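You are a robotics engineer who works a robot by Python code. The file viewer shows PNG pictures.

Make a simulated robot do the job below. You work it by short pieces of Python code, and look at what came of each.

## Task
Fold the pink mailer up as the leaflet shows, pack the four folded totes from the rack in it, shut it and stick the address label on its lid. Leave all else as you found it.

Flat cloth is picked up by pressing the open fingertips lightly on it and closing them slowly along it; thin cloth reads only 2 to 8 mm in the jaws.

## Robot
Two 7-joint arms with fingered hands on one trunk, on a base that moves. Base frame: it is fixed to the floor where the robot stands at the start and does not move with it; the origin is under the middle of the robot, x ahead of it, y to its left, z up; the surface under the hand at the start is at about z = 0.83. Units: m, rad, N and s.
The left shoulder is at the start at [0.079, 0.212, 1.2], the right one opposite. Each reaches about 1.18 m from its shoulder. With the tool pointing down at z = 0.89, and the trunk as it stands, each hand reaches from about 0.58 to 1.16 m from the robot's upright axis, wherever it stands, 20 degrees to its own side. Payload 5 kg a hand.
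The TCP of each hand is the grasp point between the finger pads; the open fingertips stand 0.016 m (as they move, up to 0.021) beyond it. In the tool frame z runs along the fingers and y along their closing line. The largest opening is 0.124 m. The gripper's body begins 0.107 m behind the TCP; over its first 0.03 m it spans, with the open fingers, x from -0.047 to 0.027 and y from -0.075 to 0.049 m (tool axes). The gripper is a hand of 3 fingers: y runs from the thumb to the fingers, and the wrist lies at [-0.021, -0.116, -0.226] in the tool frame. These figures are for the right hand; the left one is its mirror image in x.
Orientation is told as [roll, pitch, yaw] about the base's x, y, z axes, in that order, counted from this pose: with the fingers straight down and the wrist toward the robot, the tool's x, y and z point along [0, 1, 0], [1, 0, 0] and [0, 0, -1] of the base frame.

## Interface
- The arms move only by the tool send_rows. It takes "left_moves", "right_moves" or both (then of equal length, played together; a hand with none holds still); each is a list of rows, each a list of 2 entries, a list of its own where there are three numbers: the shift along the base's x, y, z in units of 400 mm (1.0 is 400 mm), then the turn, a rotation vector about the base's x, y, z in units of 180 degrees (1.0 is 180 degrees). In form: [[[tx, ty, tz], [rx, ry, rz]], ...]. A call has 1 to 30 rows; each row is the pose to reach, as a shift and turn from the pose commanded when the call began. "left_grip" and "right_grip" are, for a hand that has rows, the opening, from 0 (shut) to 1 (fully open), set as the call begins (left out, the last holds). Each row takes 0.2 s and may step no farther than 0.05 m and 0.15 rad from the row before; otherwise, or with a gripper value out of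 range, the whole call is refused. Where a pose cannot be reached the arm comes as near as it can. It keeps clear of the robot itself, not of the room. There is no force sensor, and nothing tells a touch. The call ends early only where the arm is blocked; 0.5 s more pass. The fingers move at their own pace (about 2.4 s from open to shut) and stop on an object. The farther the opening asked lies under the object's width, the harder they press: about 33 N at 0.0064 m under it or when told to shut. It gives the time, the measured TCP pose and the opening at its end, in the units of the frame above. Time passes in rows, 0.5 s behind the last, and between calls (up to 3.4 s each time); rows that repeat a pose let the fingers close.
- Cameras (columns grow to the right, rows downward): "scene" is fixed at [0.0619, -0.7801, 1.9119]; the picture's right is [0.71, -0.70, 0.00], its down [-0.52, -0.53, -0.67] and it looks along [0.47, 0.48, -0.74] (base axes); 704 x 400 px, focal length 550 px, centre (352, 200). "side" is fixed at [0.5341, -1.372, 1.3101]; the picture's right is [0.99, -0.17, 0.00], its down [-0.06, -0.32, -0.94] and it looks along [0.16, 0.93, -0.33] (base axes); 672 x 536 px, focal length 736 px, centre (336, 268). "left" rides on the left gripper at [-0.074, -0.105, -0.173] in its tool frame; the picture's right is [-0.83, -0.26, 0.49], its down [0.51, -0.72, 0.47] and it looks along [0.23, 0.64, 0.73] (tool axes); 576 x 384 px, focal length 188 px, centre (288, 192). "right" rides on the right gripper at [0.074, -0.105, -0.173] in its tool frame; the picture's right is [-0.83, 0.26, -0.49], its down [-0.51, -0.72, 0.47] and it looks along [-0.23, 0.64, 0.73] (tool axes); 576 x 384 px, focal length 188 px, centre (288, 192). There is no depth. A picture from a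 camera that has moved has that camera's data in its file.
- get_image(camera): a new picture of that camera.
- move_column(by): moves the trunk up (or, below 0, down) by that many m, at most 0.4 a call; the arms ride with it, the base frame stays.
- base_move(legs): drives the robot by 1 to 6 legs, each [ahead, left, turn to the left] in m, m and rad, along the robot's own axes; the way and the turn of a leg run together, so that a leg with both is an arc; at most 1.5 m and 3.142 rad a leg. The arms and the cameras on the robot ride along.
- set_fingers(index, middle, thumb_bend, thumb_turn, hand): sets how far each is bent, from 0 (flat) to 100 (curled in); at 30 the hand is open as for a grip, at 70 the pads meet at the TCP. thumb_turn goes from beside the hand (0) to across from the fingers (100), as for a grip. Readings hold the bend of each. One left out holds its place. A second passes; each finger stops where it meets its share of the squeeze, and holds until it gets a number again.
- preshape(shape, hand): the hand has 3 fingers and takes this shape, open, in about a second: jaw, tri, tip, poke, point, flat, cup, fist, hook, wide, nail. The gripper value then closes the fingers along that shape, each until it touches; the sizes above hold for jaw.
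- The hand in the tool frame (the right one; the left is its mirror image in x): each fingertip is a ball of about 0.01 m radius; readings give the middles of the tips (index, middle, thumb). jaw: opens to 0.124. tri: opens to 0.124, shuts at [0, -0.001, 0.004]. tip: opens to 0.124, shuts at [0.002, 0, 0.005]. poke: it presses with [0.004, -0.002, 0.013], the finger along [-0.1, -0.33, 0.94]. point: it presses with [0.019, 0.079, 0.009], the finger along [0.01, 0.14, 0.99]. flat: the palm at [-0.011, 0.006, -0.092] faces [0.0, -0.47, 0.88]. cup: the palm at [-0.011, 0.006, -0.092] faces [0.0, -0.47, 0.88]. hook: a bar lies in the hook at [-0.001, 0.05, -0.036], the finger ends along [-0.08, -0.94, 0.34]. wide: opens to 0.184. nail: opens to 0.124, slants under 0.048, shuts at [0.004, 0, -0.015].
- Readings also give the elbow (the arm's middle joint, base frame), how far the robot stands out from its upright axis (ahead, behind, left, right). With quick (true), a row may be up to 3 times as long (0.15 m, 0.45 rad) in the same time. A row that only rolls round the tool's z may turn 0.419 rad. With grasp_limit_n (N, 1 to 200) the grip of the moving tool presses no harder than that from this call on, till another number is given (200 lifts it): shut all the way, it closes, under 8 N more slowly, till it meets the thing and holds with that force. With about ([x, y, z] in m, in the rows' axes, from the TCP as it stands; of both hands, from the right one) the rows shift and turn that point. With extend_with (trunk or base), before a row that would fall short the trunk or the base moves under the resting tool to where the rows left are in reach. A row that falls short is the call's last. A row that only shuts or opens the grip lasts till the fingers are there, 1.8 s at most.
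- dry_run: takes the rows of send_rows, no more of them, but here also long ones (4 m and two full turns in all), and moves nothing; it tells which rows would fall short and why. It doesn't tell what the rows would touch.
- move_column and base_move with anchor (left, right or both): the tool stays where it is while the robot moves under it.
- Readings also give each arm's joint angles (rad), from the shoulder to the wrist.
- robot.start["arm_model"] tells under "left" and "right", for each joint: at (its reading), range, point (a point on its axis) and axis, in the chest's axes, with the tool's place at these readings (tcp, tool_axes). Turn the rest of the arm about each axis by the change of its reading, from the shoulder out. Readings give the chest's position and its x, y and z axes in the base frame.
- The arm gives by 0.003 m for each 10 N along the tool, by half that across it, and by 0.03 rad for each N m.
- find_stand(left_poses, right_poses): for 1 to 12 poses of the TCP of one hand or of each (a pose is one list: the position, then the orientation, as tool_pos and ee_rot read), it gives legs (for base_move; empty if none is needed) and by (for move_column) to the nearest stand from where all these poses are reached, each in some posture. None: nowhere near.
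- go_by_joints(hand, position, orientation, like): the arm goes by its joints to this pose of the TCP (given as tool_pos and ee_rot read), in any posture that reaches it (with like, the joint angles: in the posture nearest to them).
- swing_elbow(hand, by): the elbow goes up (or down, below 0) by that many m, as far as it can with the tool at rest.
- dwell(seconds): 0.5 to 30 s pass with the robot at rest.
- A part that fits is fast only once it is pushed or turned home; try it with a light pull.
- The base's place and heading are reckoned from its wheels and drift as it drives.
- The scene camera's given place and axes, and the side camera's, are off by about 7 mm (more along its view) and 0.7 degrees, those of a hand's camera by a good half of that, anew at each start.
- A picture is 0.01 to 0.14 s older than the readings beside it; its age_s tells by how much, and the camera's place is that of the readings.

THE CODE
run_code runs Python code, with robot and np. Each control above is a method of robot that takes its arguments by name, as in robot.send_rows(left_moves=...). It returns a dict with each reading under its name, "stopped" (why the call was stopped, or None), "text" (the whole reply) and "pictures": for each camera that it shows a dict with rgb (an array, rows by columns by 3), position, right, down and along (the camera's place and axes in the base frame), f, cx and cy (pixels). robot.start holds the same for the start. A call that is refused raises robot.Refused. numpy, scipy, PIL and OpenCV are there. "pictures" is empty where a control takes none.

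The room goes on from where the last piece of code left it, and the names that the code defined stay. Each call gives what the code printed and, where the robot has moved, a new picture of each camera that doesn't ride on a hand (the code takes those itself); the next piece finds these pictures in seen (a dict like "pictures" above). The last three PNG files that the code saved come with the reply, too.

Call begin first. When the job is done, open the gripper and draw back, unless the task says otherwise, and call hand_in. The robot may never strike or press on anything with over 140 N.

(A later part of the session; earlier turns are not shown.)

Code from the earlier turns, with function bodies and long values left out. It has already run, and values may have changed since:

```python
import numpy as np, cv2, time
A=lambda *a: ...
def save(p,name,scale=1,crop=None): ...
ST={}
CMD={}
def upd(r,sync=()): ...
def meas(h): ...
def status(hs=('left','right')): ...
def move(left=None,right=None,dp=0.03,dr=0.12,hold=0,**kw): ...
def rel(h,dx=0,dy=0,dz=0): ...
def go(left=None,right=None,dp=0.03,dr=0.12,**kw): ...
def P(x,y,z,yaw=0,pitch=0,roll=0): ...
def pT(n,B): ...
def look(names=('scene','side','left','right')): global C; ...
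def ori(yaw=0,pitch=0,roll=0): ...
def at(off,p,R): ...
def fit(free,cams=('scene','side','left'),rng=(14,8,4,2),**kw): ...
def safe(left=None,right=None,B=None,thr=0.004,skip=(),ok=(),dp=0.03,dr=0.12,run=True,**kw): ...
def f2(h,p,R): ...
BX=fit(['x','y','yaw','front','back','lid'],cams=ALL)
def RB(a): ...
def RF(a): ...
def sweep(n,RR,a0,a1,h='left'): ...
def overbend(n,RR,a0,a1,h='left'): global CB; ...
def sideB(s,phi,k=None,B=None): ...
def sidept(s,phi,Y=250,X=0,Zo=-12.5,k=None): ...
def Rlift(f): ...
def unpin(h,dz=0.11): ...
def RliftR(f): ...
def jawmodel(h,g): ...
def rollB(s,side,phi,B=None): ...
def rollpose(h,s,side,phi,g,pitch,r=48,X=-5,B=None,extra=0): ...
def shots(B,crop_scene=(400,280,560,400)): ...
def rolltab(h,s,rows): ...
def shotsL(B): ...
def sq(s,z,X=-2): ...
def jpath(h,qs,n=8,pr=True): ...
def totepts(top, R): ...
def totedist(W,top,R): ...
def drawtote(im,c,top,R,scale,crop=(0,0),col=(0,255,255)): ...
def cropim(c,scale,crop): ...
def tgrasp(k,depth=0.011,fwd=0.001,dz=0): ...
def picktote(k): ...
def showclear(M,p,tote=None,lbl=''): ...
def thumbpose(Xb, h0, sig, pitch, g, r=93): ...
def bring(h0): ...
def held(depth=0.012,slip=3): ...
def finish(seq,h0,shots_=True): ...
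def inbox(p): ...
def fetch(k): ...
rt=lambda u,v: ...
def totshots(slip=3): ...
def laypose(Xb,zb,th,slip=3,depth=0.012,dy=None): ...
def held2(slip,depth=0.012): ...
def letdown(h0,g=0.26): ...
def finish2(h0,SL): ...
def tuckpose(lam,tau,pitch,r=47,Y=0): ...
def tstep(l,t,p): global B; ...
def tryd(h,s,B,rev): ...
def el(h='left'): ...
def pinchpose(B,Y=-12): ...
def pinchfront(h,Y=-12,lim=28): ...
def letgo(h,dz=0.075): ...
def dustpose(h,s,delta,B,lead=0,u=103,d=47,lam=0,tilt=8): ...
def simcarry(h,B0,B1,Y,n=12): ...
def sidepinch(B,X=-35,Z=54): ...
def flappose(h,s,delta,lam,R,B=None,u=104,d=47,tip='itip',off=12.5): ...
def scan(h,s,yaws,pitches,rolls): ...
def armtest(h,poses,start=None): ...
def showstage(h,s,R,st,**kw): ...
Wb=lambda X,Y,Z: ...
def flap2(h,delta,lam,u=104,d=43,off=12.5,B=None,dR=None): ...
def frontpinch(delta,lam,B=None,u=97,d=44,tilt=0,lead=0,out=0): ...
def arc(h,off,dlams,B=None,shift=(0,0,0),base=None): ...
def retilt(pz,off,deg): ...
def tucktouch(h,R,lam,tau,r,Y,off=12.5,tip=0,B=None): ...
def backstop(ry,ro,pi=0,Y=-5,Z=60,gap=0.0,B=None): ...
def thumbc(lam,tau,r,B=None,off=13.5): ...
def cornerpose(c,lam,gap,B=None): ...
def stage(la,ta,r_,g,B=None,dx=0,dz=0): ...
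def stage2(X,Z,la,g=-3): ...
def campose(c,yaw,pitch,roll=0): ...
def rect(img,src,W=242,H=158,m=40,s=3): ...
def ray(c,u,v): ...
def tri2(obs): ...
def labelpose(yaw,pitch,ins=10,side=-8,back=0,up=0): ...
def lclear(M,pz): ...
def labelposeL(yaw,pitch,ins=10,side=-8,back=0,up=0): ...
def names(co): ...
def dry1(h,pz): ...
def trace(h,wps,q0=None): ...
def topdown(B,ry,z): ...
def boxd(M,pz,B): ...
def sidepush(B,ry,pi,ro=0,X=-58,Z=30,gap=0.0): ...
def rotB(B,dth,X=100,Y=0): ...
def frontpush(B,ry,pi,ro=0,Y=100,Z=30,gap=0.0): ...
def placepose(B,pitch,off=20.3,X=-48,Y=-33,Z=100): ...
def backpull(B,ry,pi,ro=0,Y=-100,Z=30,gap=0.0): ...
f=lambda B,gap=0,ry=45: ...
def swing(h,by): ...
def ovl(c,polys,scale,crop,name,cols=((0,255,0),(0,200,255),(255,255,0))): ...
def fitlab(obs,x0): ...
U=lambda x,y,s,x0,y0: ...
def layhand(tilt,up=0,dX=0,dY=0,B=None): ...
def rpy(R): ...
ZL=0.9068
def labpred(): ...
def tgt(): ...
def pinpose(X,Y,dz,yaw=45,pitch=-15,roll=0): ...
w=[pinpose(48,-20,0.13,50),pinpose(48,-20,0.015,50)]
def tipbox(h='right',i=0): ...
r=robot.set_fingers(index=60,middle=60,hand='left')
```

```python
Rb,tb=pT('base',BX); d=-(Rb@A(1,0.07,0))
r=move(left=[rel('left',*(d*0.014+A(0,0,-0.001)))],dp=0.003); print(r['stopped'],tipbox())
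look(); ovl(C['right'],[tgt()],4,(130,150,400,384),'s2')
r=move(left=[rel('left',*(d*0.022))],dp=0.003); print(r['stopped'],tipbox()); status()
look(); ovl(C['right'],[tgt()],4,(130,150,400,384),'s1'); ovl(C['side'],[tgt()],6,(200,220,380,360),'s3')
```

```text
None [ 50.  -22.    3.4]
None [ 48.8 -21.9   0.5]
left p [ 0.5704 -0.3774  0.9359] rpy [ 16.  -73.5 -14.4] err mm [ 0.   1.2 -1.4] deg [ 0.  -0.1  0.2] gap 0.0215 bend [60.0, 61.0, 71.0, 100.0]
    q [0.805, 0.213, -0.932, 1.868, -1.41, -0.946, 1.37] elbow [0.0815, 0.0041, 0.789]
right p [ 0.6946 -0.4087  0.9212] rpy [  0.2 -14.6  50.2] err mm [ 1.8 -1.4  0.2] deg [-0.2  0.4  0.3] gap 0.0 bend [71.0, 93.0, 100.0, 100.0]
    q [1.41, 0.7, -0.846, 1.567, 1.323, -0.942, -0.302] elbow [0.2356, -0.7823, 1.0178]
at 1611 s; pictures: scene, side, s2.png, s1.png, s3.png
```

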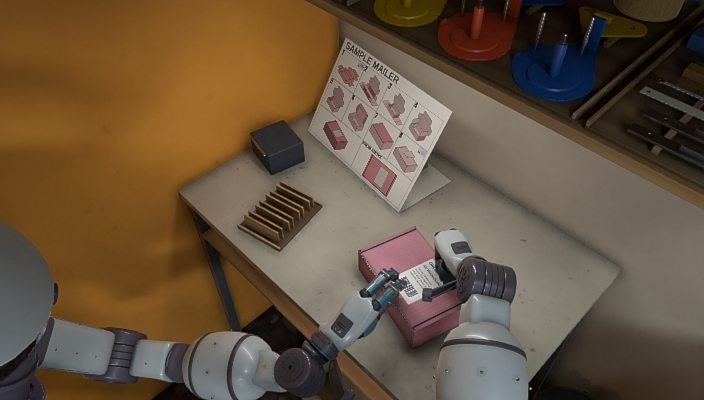

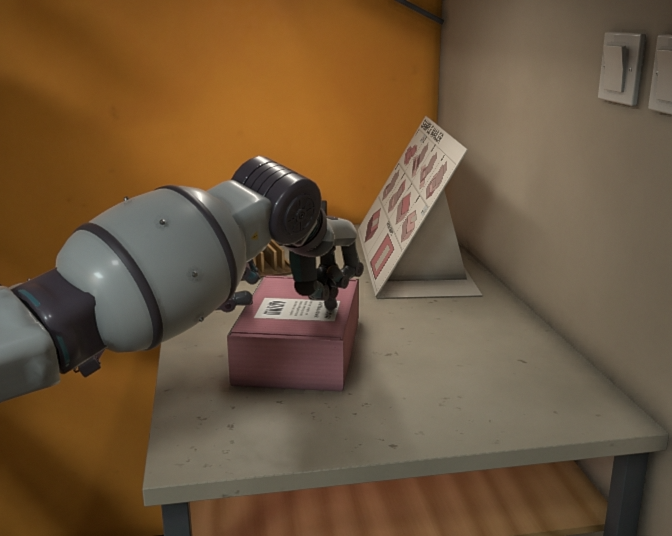

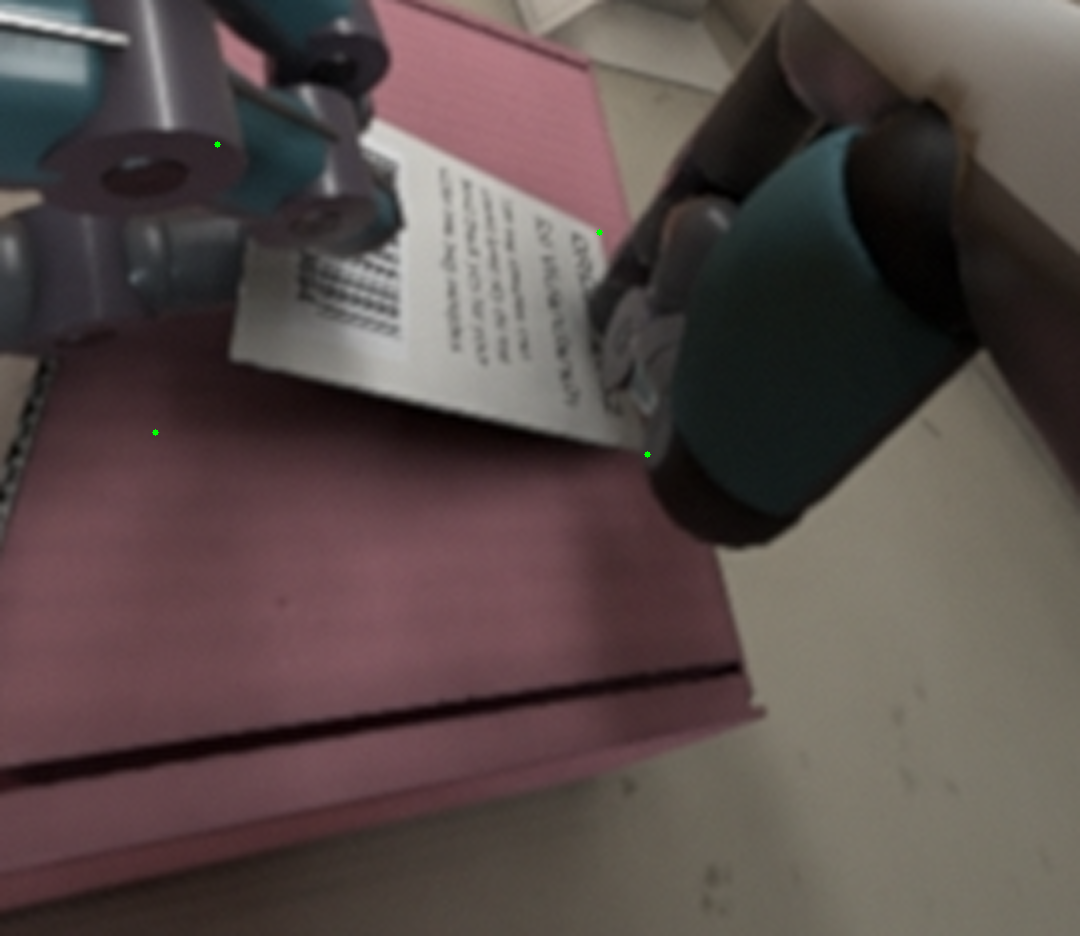

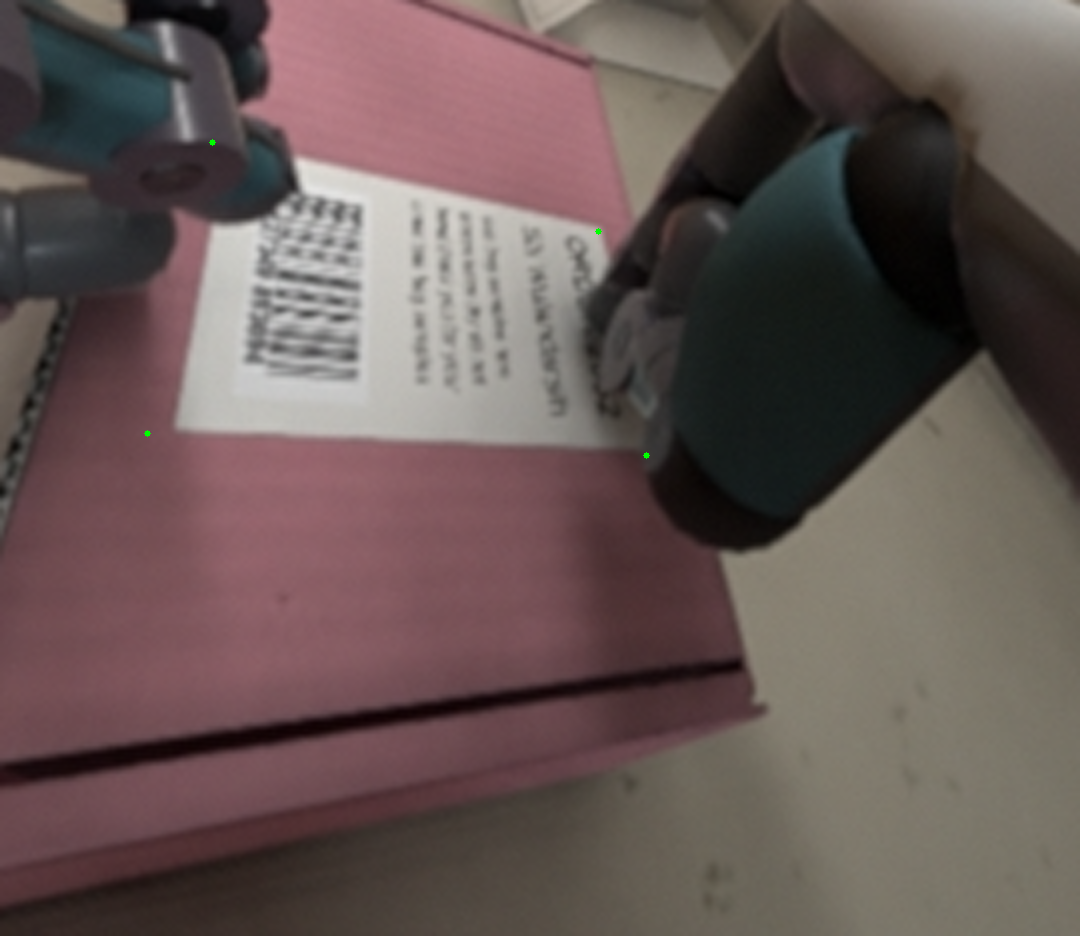

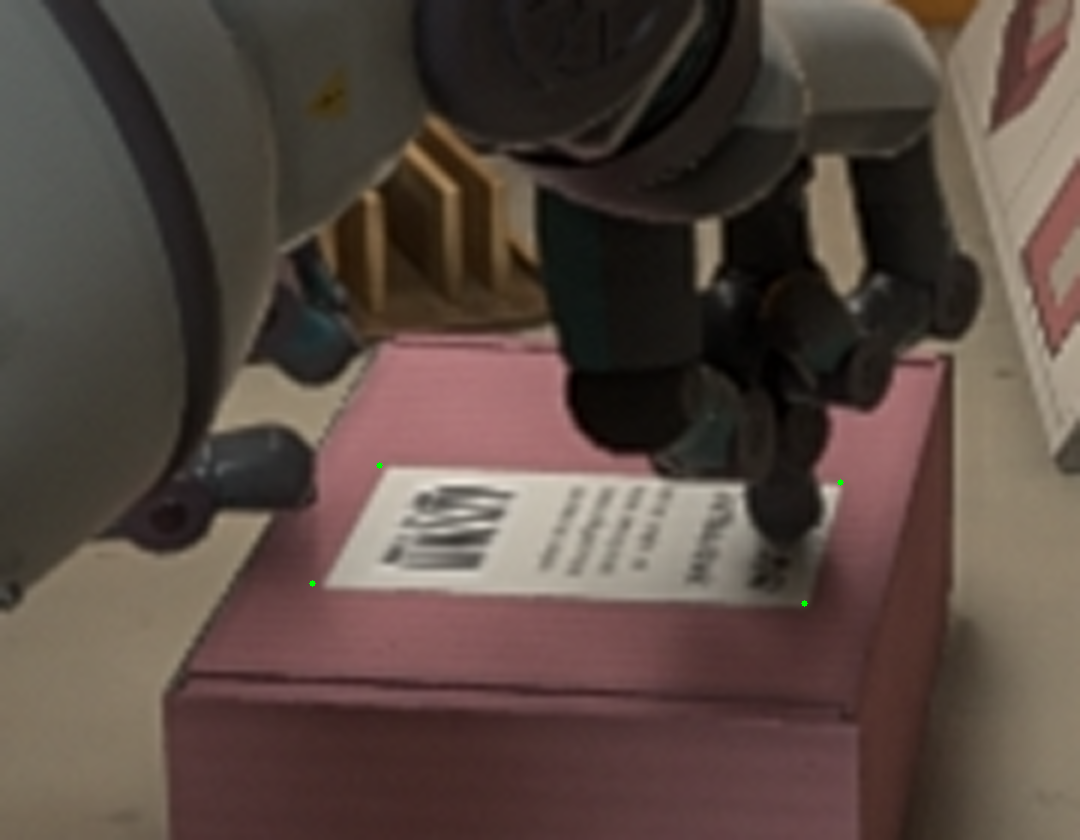

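```python
w=[rel('left',*(d*0.035+A(0,0.01,0.01))),P(0.53,-0.27,1.0,-5,-66,5),P(0.56,-0.17,1.04,0,-62,0)]
trace('left',w)
r=safe(left=w,dp=0.02,dr=0.08); print(r['stopped'],np.round(ST['left_elbow'],3))
TIP0=A(0.0049,0.0007,0.0051)
def pinpose(X,Y,dz,yaw=50,pitch=-15,roll=0):
    Rb,tb=pT('base',BX); q=Rb@A(X,Y,0)/1000+tb; q[2]=ZL+0.010+dz
    return at(TIP0,q,ori(yaw,pitch,roll))
def perr(): return ((meas('right')[0]-CMD['right'][0])*1000).round(1)
r=move(right=[rel('right',0,0,-0.003)],dp=0.002,hold=4); print('far',tipbox(),perr(),ST['right_fingertips'][0])
r=move(right=[pinpose(48,-20,0.012)],dp=0.005)
r=go(right=[pinpose(0,-20,0.012),pinpose(0,-20,0.004)],dp=0.012); print('hover',tipbox(),perr())
r=move(right=[pinpose(0,-20,-0.003)],dp=0.002,hold=4); print('mid',tipbox(),perr(),ST['right_fingertips'][0])
look(); ovl(C['right'],[tgt()],4,(130,150,400,384),'s1'); ovl(C['side'],[tgt()],6,(200,220,380,400),'s3')
```

```text
1 [ 0.54 -0.36  0.95] q [ 0.76  0.26 -0.93  1.98 -1.39 -0.96  1.32] elbow [0.06 0.02 0.78] wrist [ 0.29 -0.34  0.9 ] err 0.000 m 0.54
2 [ 0.53 -0.27  1.  ] q [ 0.75  0.4  -0.79  2.22 -0.98 -0.98  1.08] elbow [0.06 0.09 0.8 ] wrist [ 0.28 -0.25  0.99] err 0.000 m 0.29
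3 [ 0.56 -0.17  1.04] q [ 0.8   0.57 -0.63  2.3  -0.66 -1.    1.05] elbow [0.07 0.17 0.85] wrist [ 0.31 -0.15  1.04] err 0.000 m 0.21
left all clear
None [0.07  0.176 0.848]
far [ 48.5 -22.7  -1.4] [ 0.8 -3.3  1.8] [0.0053, 0.0012, 0.0049]
hover [  2.1 -19.7   3. ] [ 0.9 -0.5 -2. ]
mid [  3.  -19.9  -1. ] [ 2.6 -0.3  1.1] [0.0043, 0.0008, 0.0041]
at 1620 s; pictures: scene, side, s1.png, s3.png
```

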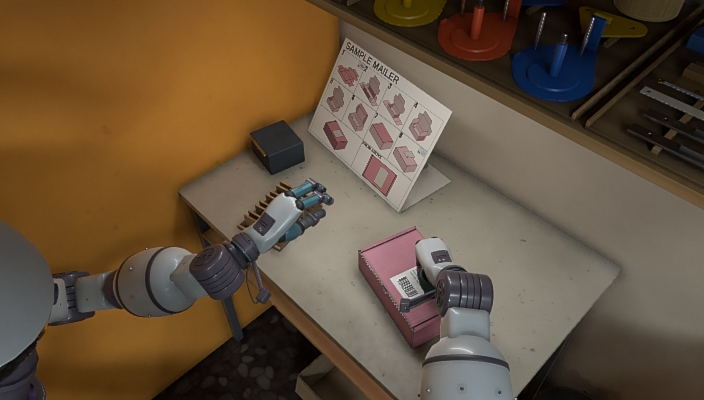

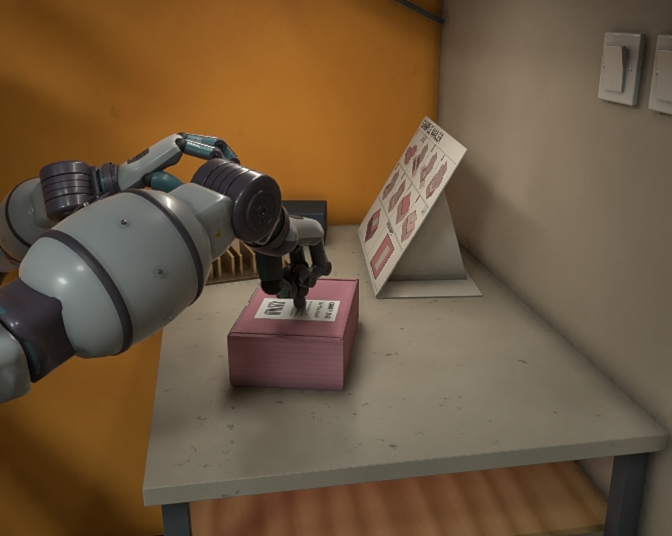

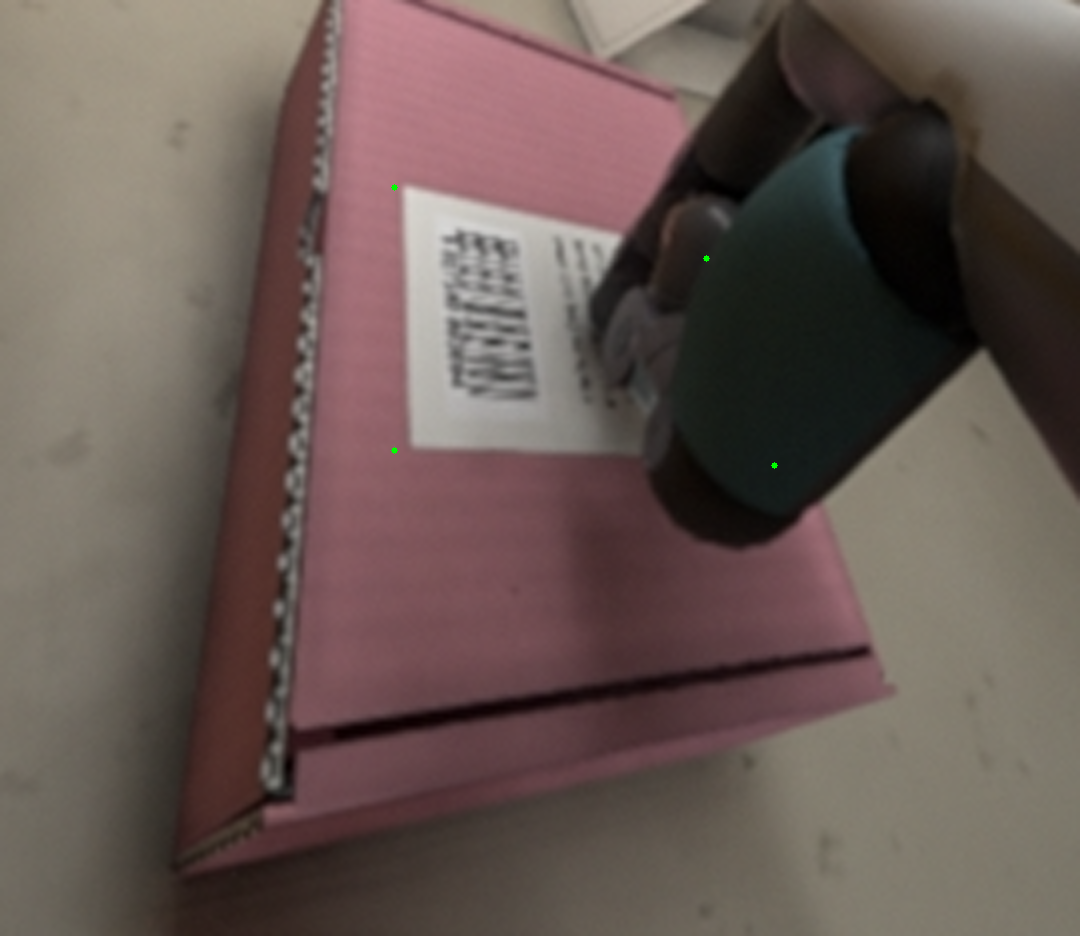

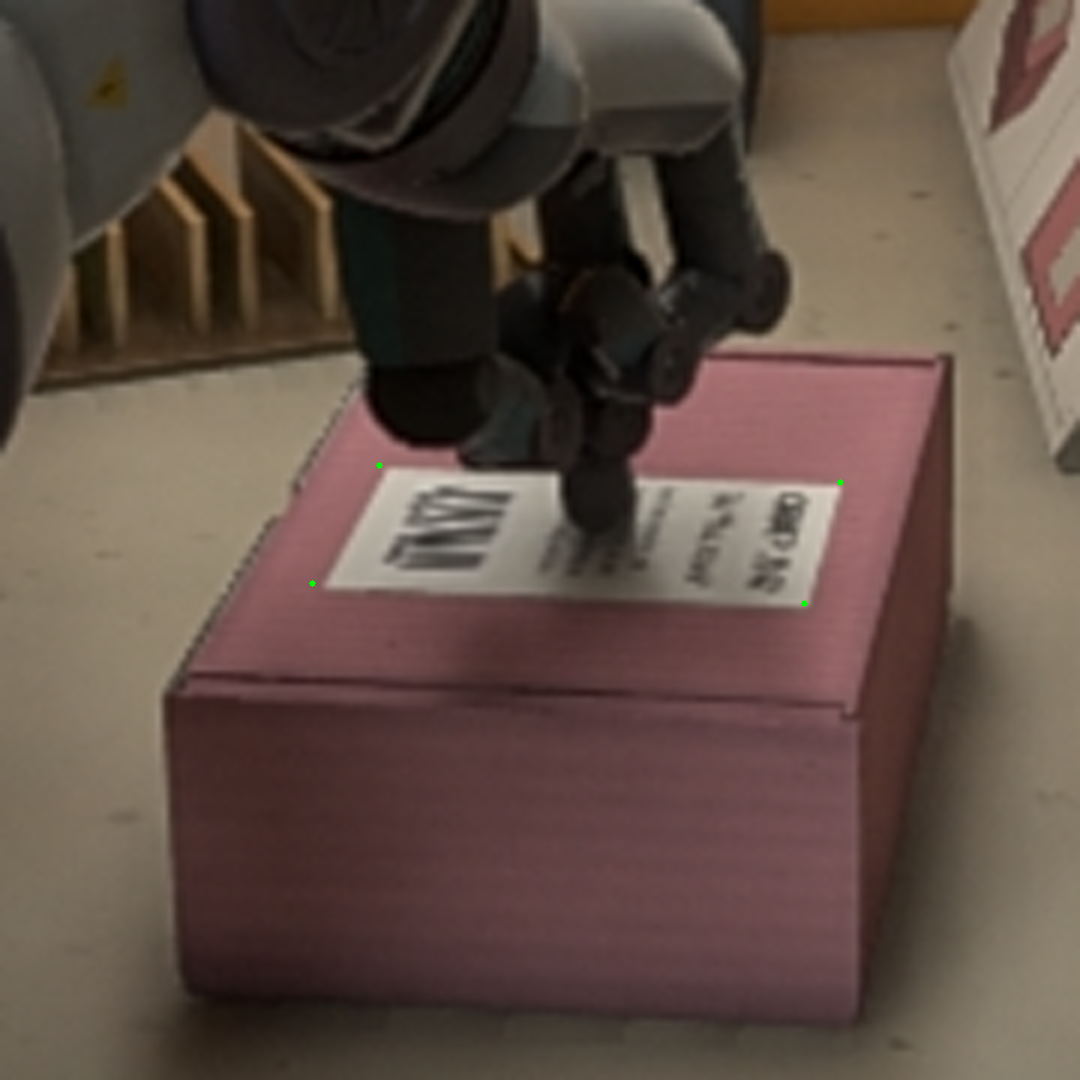

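```python
r=move(right=[pinpose(-1,-20,-0.005)],dp=0.002,hold=5); print('mid',tipbox(),perr())
r=move(right=[pinpose(-1,-20,0.010)],dp=0.006)
r=swing('left',-0.05)
for X,Y in ((-43,-20),(-43,5),(-2,5),(42,5),(42,-45),(-2,-45),(-43,-45)):
    r=safe(right=[pinpose(X,Y,0.010),pinpose(X,Y,0.004)],dp=0.015,ok=('lid',)) if False else go(right=[pinpose(X,Y,0.010),pinpose(X,Y,0.004)],dp=0.015)
    e0=perr()[2]
    r=move(right=[pinpose(X,Y,-0.0045)],dp=0.003,hold=4); print(X,Y,r['stopped'],tipbox(),e0,perr())
    r=move(right=[pinpose(X,Y,0.010)],dp=0.006)
look(); ovl(C['right'],[tgt()],4,(130,150,400,384),'s1'); ovl(C['side'],[tgt()],6,(200,220,380,400),'s3')
```

```text
mid [  2.  -22.   -1.4] [ 1.2 -2.9  2.6]
None elbow [0.035 0.107 0.803] tcp err [-0.4 -0.8 -0.3]
-43 -20 None [-40.7 -20.8  -4.2] -0.8 [ 1.6 -0.6 -0.7]
-43 5 None [-42.1   5.5  -2.8] -1.1 [ 1.2 -0.1  1. ]
-2 5 None [-0.3  4.  -1.3] -0.9 [ 0.2 -1.1  2.1]
42 5 None [43.8  5.4 -1.2] -1.1 [ 0.2 -0.2  2.3]
42 -45 None [ 44.6 -46.4  -0.9] 0.4 [ 0.5 -2.2  2.6]
-2 -45 None [  0.4 -44.7  -1.8] -1.0 [ 1.3 -0.3  0.8]
-43 -45 None [-41.4 -47.3  -3.6] -0.5 [ 1.6 -1.9 -0.3]
at 1651 s; pictures: scene, side, s1.png, s3.png
```

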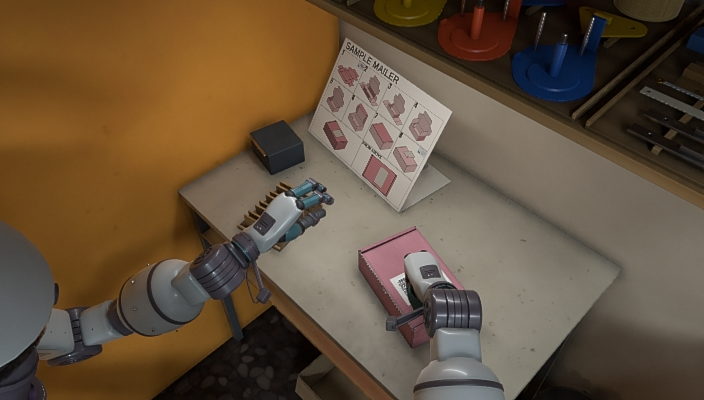

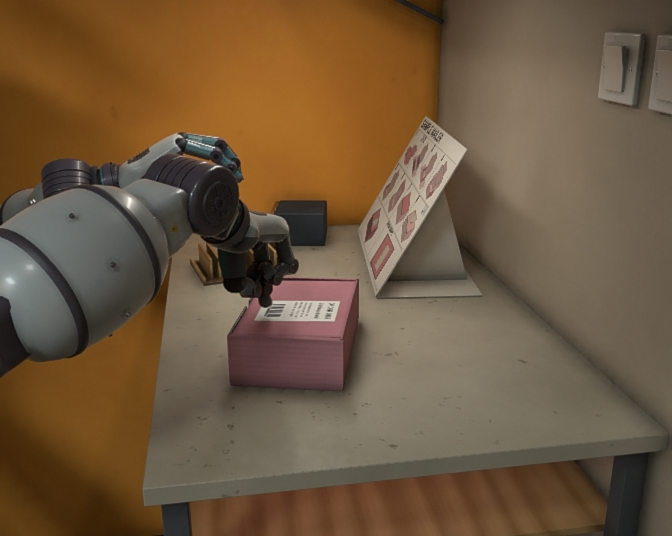

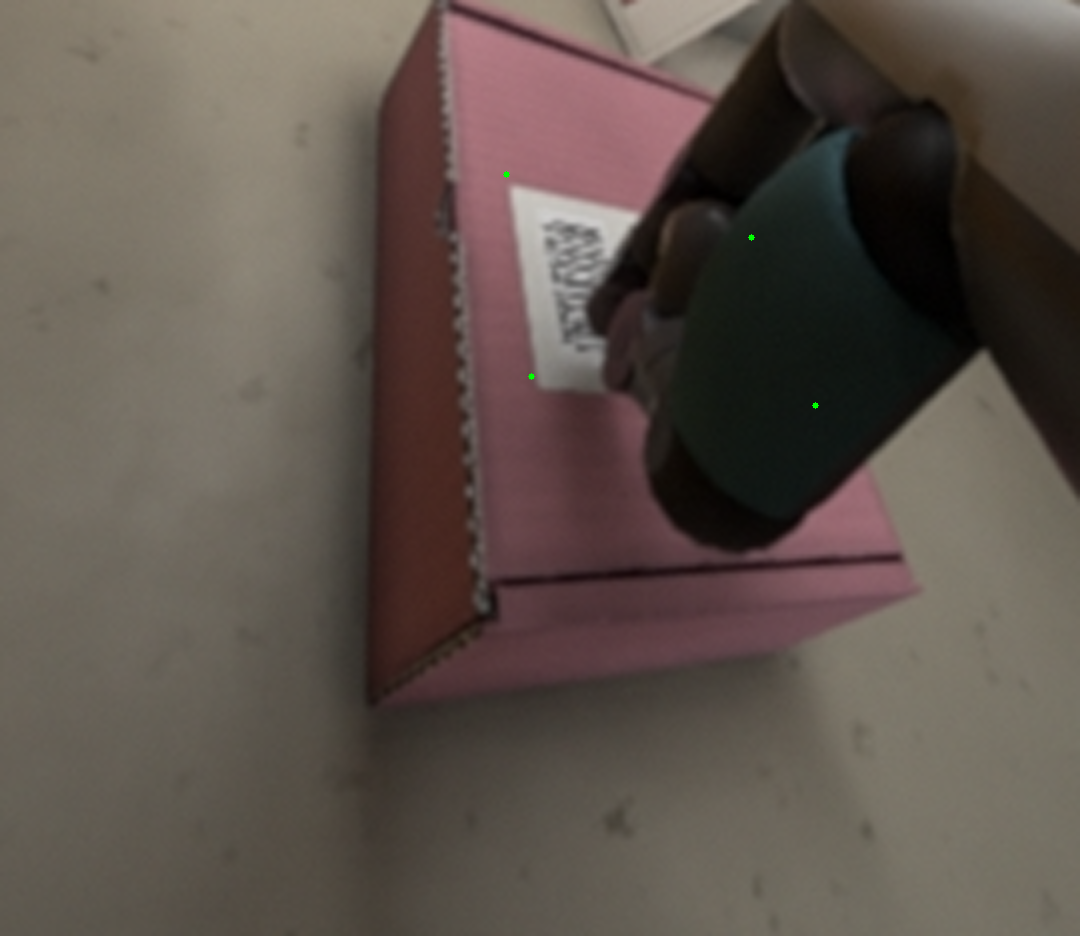

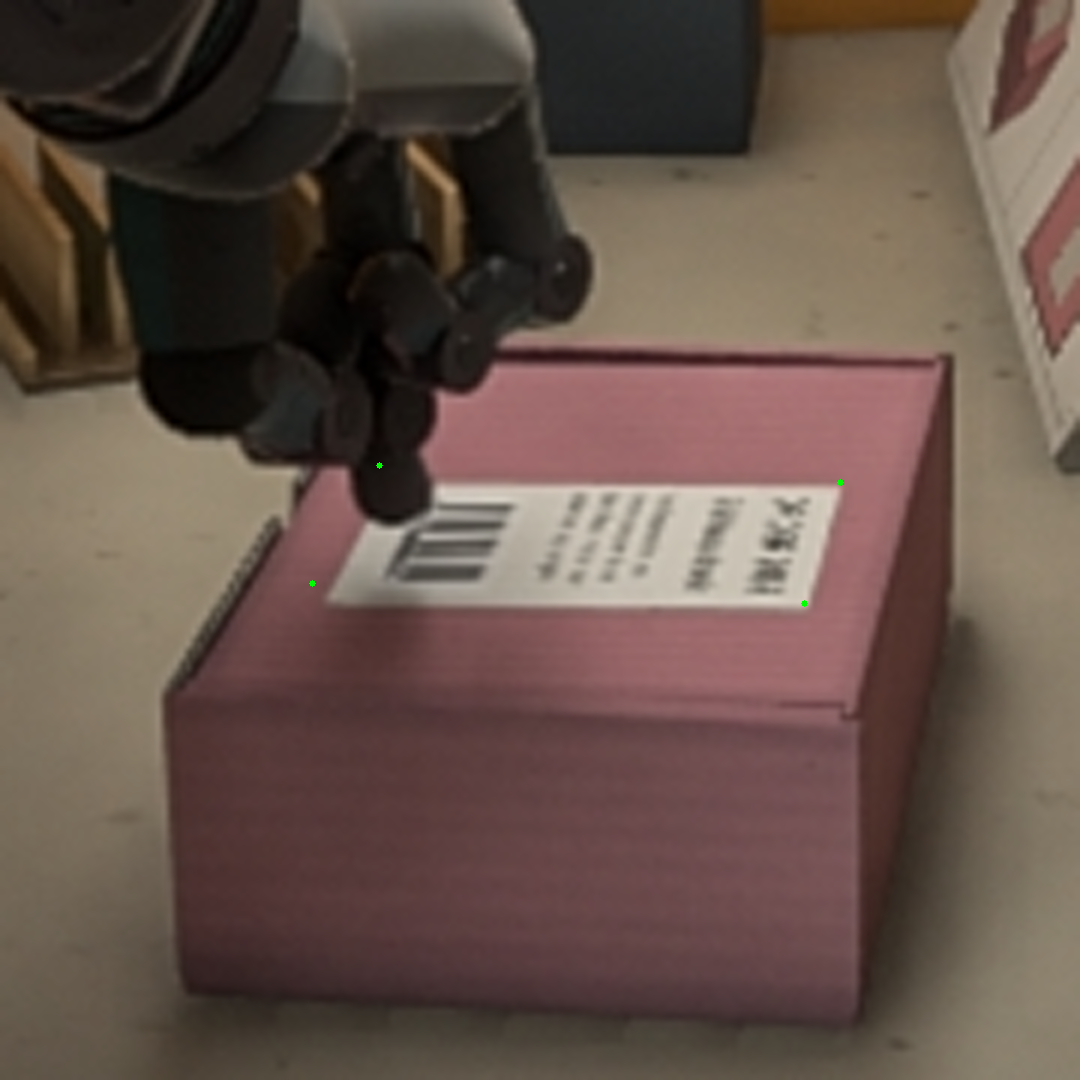

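```python
r=safe(right=[rel('right',0,0,0.06),P(0.62,-0.55,1.08,45,-15,0),P(0.52,-0.74,1.22,28,-28,0)],dp=0.03); print(r['stopped'])
look(); o=fit(('x','y','yaw','lid'),cams=('scene','side'),rng=(4,2))
ovl(C['scene'],[tgt()],8,(350,215,480,355),'s2'); ovl(C['side'],[tgt()],6,(200,250,380,400),'s3'); save(C['left'],'s1',2)
```

```text
right all clear
None
{'x': 0.6509, 'y': -0.3707, 'yaw': -16.5294, 'lid': 88.7357} n 496 med 0.46
at 1656 s; pictures: scene, side, s2.png, s3.png, s1.png
```

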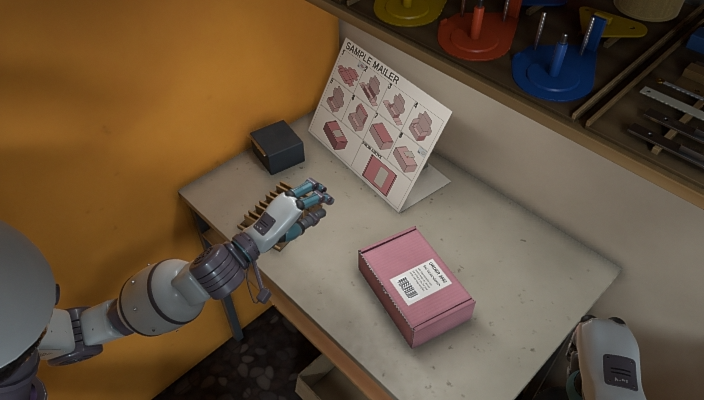

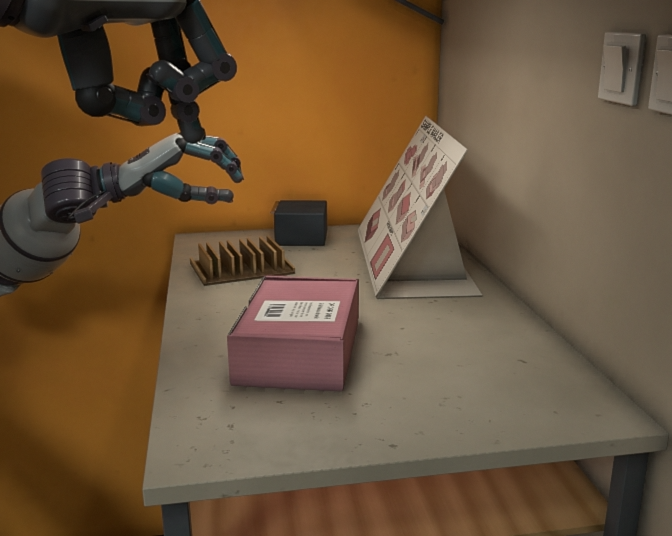

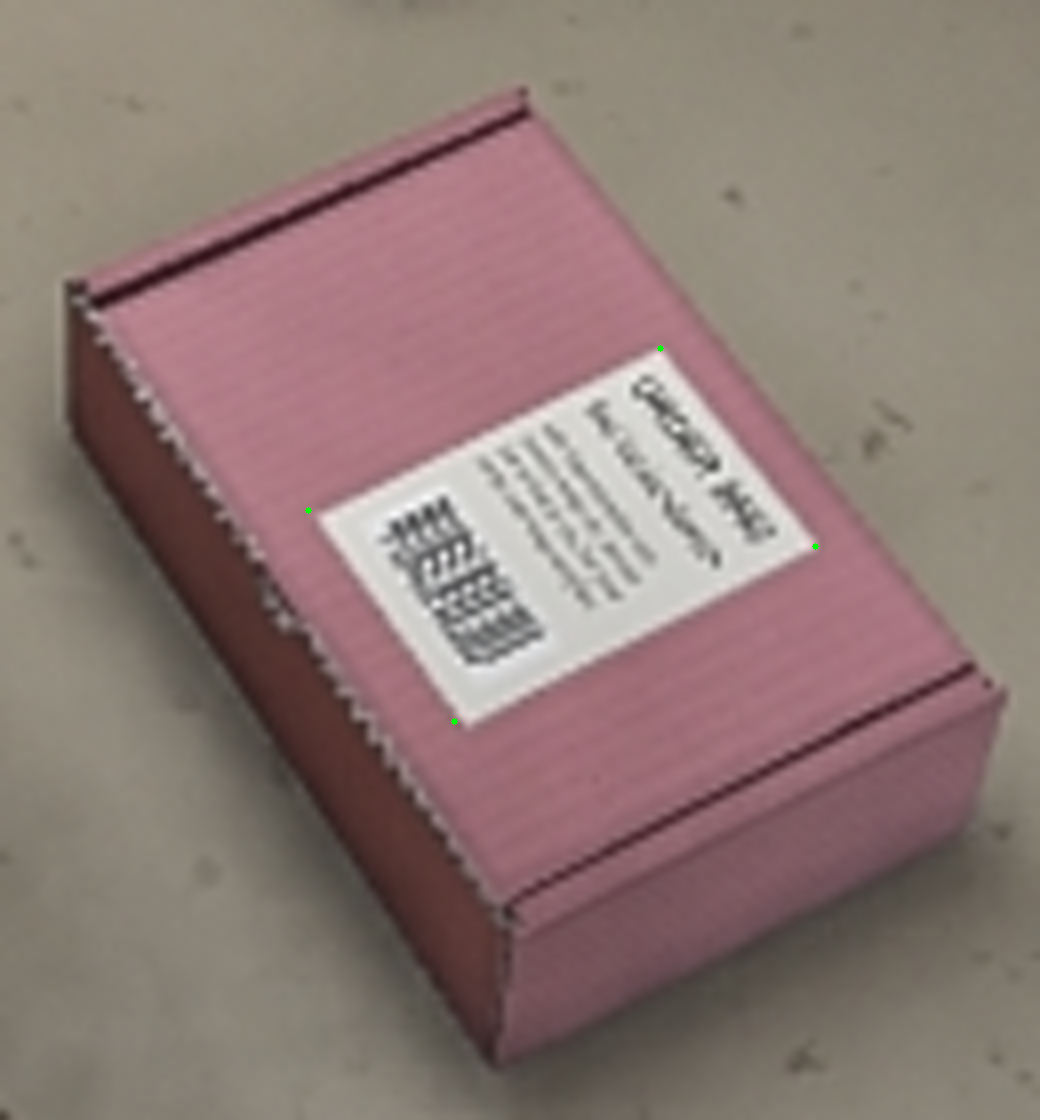

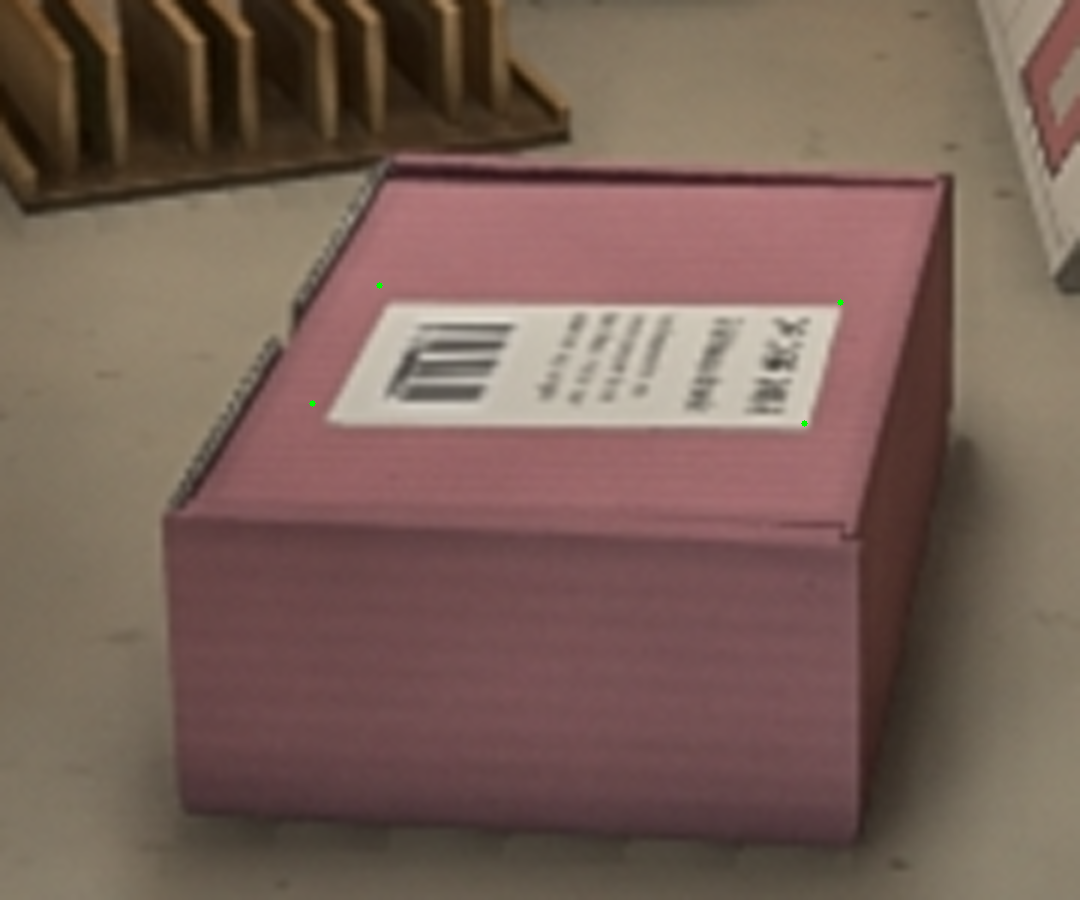

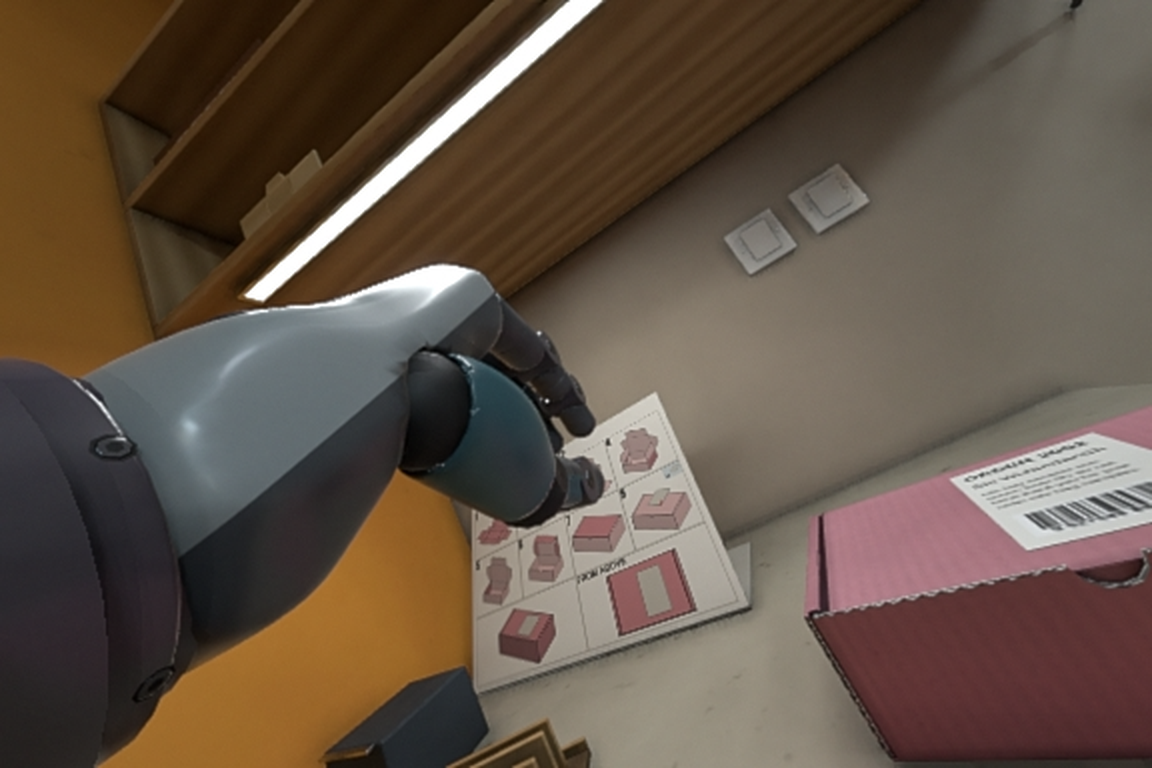

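```python
CB4={k:C[k] for k in('scene','side')}
r=safe(right=[P(0.62,-0.55,1.08,45,-15,0),pinpose(35,-30,0.05)],dp=0.03)
r=go(right=[pinpose(35,-30,0.004)],dp=0.012,hold=2); print(tipbox(),perr())
r=move(right=[pinpose(35,-30,0.0005),pinpose(35,-24,-0.001),pinpose(35,-16,-0.003)],dp=0.002); print(tipbox(),perr(),ST['right_fingertips'][0])
r=move(right=[pinpose(35,-16,0.03)],dp=0.006)
r=safe(right=[P(0.62,-0.55,1.08,45,-15,0),P(0.52,-0.74,1.22,28,-28,0)],dp=0.03)
look(); o=fit(('x','y','yaw'),cams=('scene','side'),rng=(6,4,2))
ovl(C['scene'],[tgt()],8,(350,215,480,355),'s2'); ovl(C['side'],[tgt()],6,(200,250,380,400),'s3')
```

```text
right all clear
[ 34.9 -31.6   6.8] [ 0.2 -0.7  1.6]
[ 36.6 -18.5  -0.2] [ 1.5 -2.   1.6] [0.0049, 0.0, 0.0036]
right all clear
{'x': 0.6509, 'y': -0.3708, 'yaw': -16.4586} n 444 med 0.5
at 1670 s; pictures: scene, side, s2.png, s3.png
```

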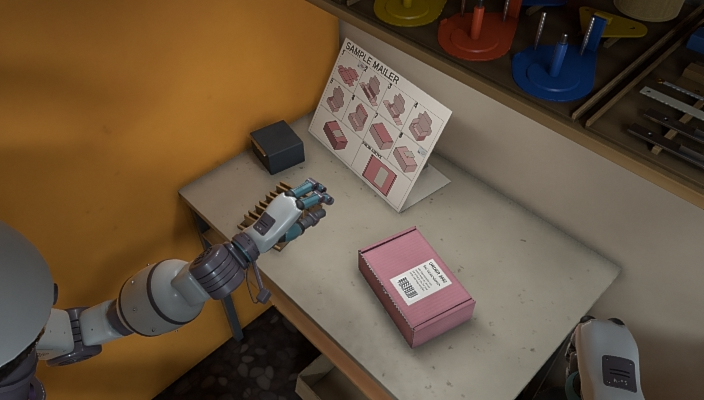

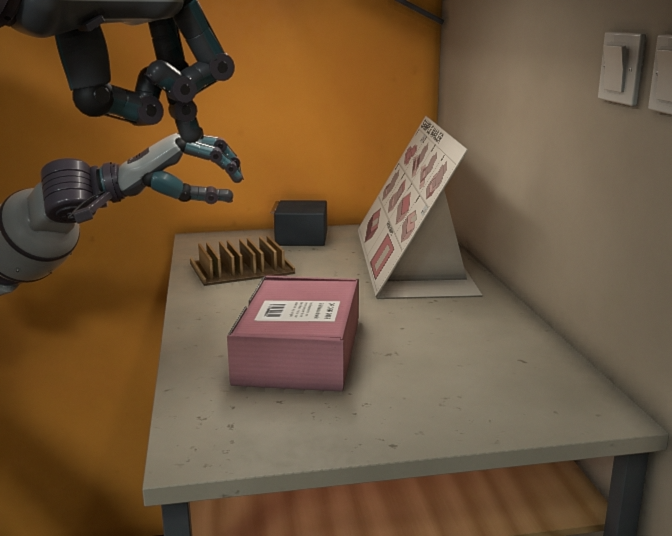

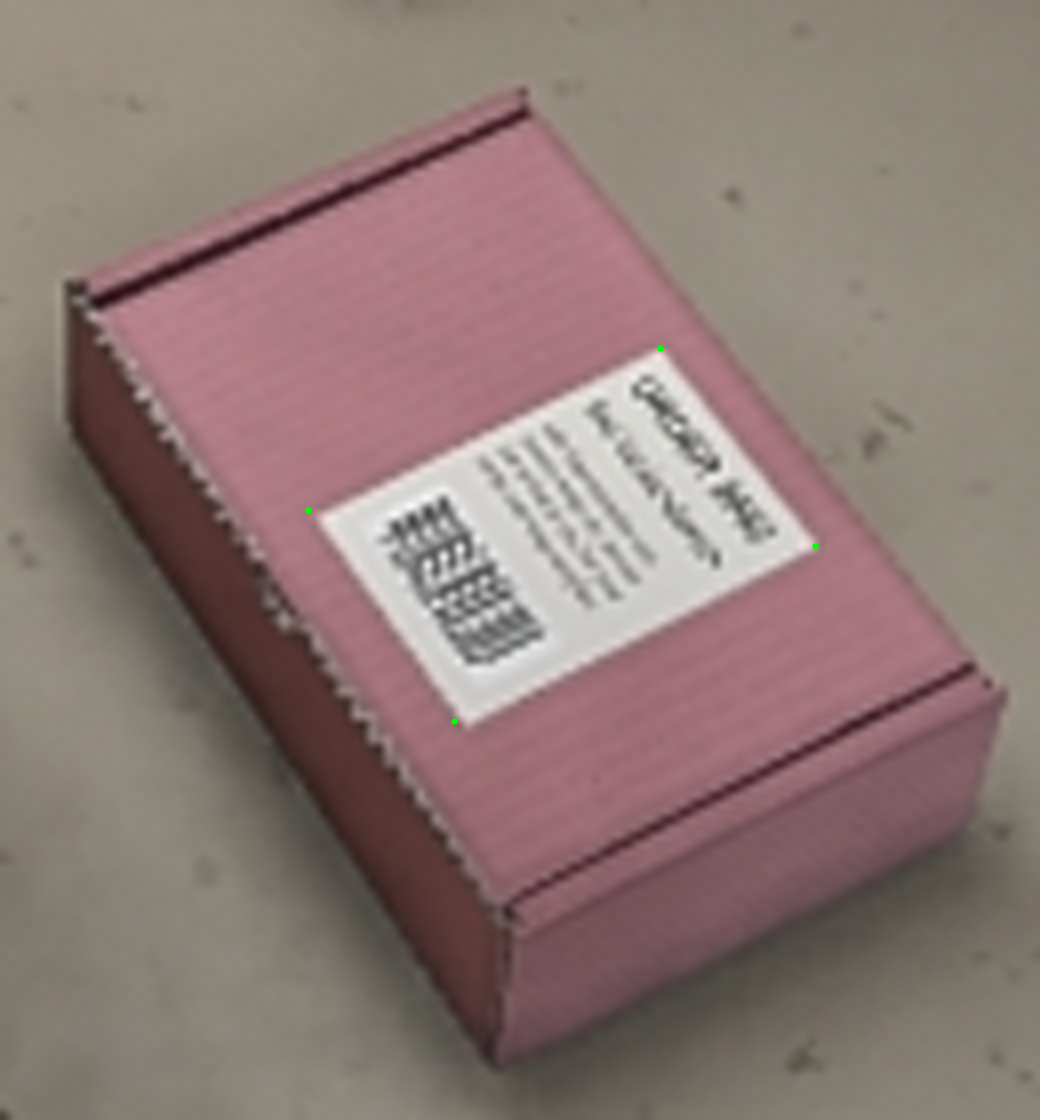

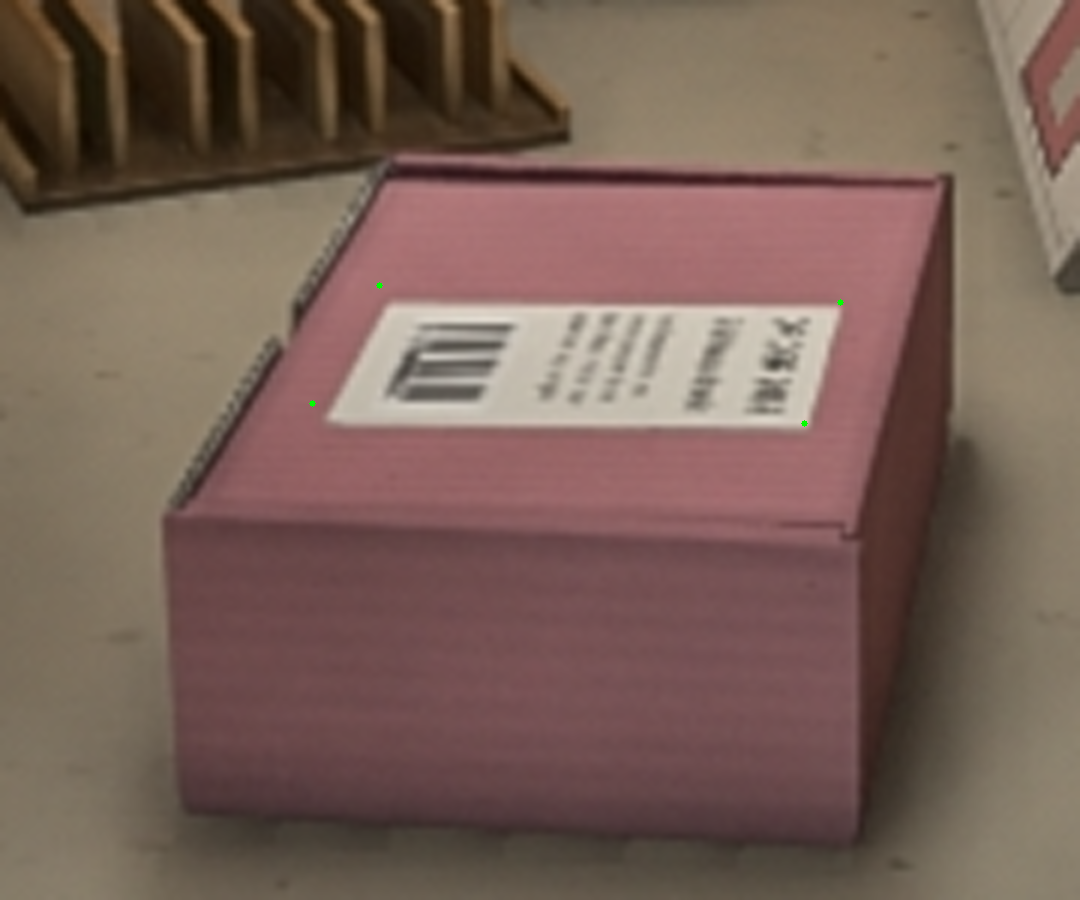

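```python
r=safe(right=[P(0.62,-0.55,1.08,45,-15,0),pinpose(35,-30,0.05)],dp=0.03)
r=go(right=[pinpose(35,-30,0.004)],dp=0.012,hold=2); print(tipbox(),perr())
r=move(right=[pinpose(35,-30,-0.004)],dp=0.002,hold=2); print(tipbox(),perr(),ST['right_fingertips'][0])
r=move(right=[pinpose(35,-15,-0.004)],dp=0.002); print(tipbox(),perr(),ST['right_fingertips'][0])
r=move(right=[pinpose(35,-15,0.03)],dp=0.006)
r=safe(right=[P(0.62,-0.55,1.08,45,-15,0),P(0.52,-0.74,1.22,28,-28,0)],dp=0.03)
look(); o=fit(('x','y','yaw'),cams=('scene','side'),rng=(10,6,4,2)); BX.update({k:float(o[k]) for k in('x','y','yaw')})
ovl(C['scene'],[tgt()],8,(350,215,480,355),'s2'); ovl(C['side'],[tgt()],6,(200,250,380,400),'s3')
```

```text
right all clear
[ 35.7 -32.    3.6] [ 0.8 -1.3 -1.6]
[ 37.  -30.7  -1.9] [ 0.9 -0.8  0.9] [0.004, 0.0012, 0.004]
[ 36.7 -15.5  -1.4] [ 0.7 -0.6  1.4] [0.004, 0.0012, 0.004]
right all clear
{'x': 0.6509, 'y': -0.3708, 'yaw': -16.5202} n 444 med 0.5
at 1685 s; pictures: scene, side, s2.png, s3.png
```

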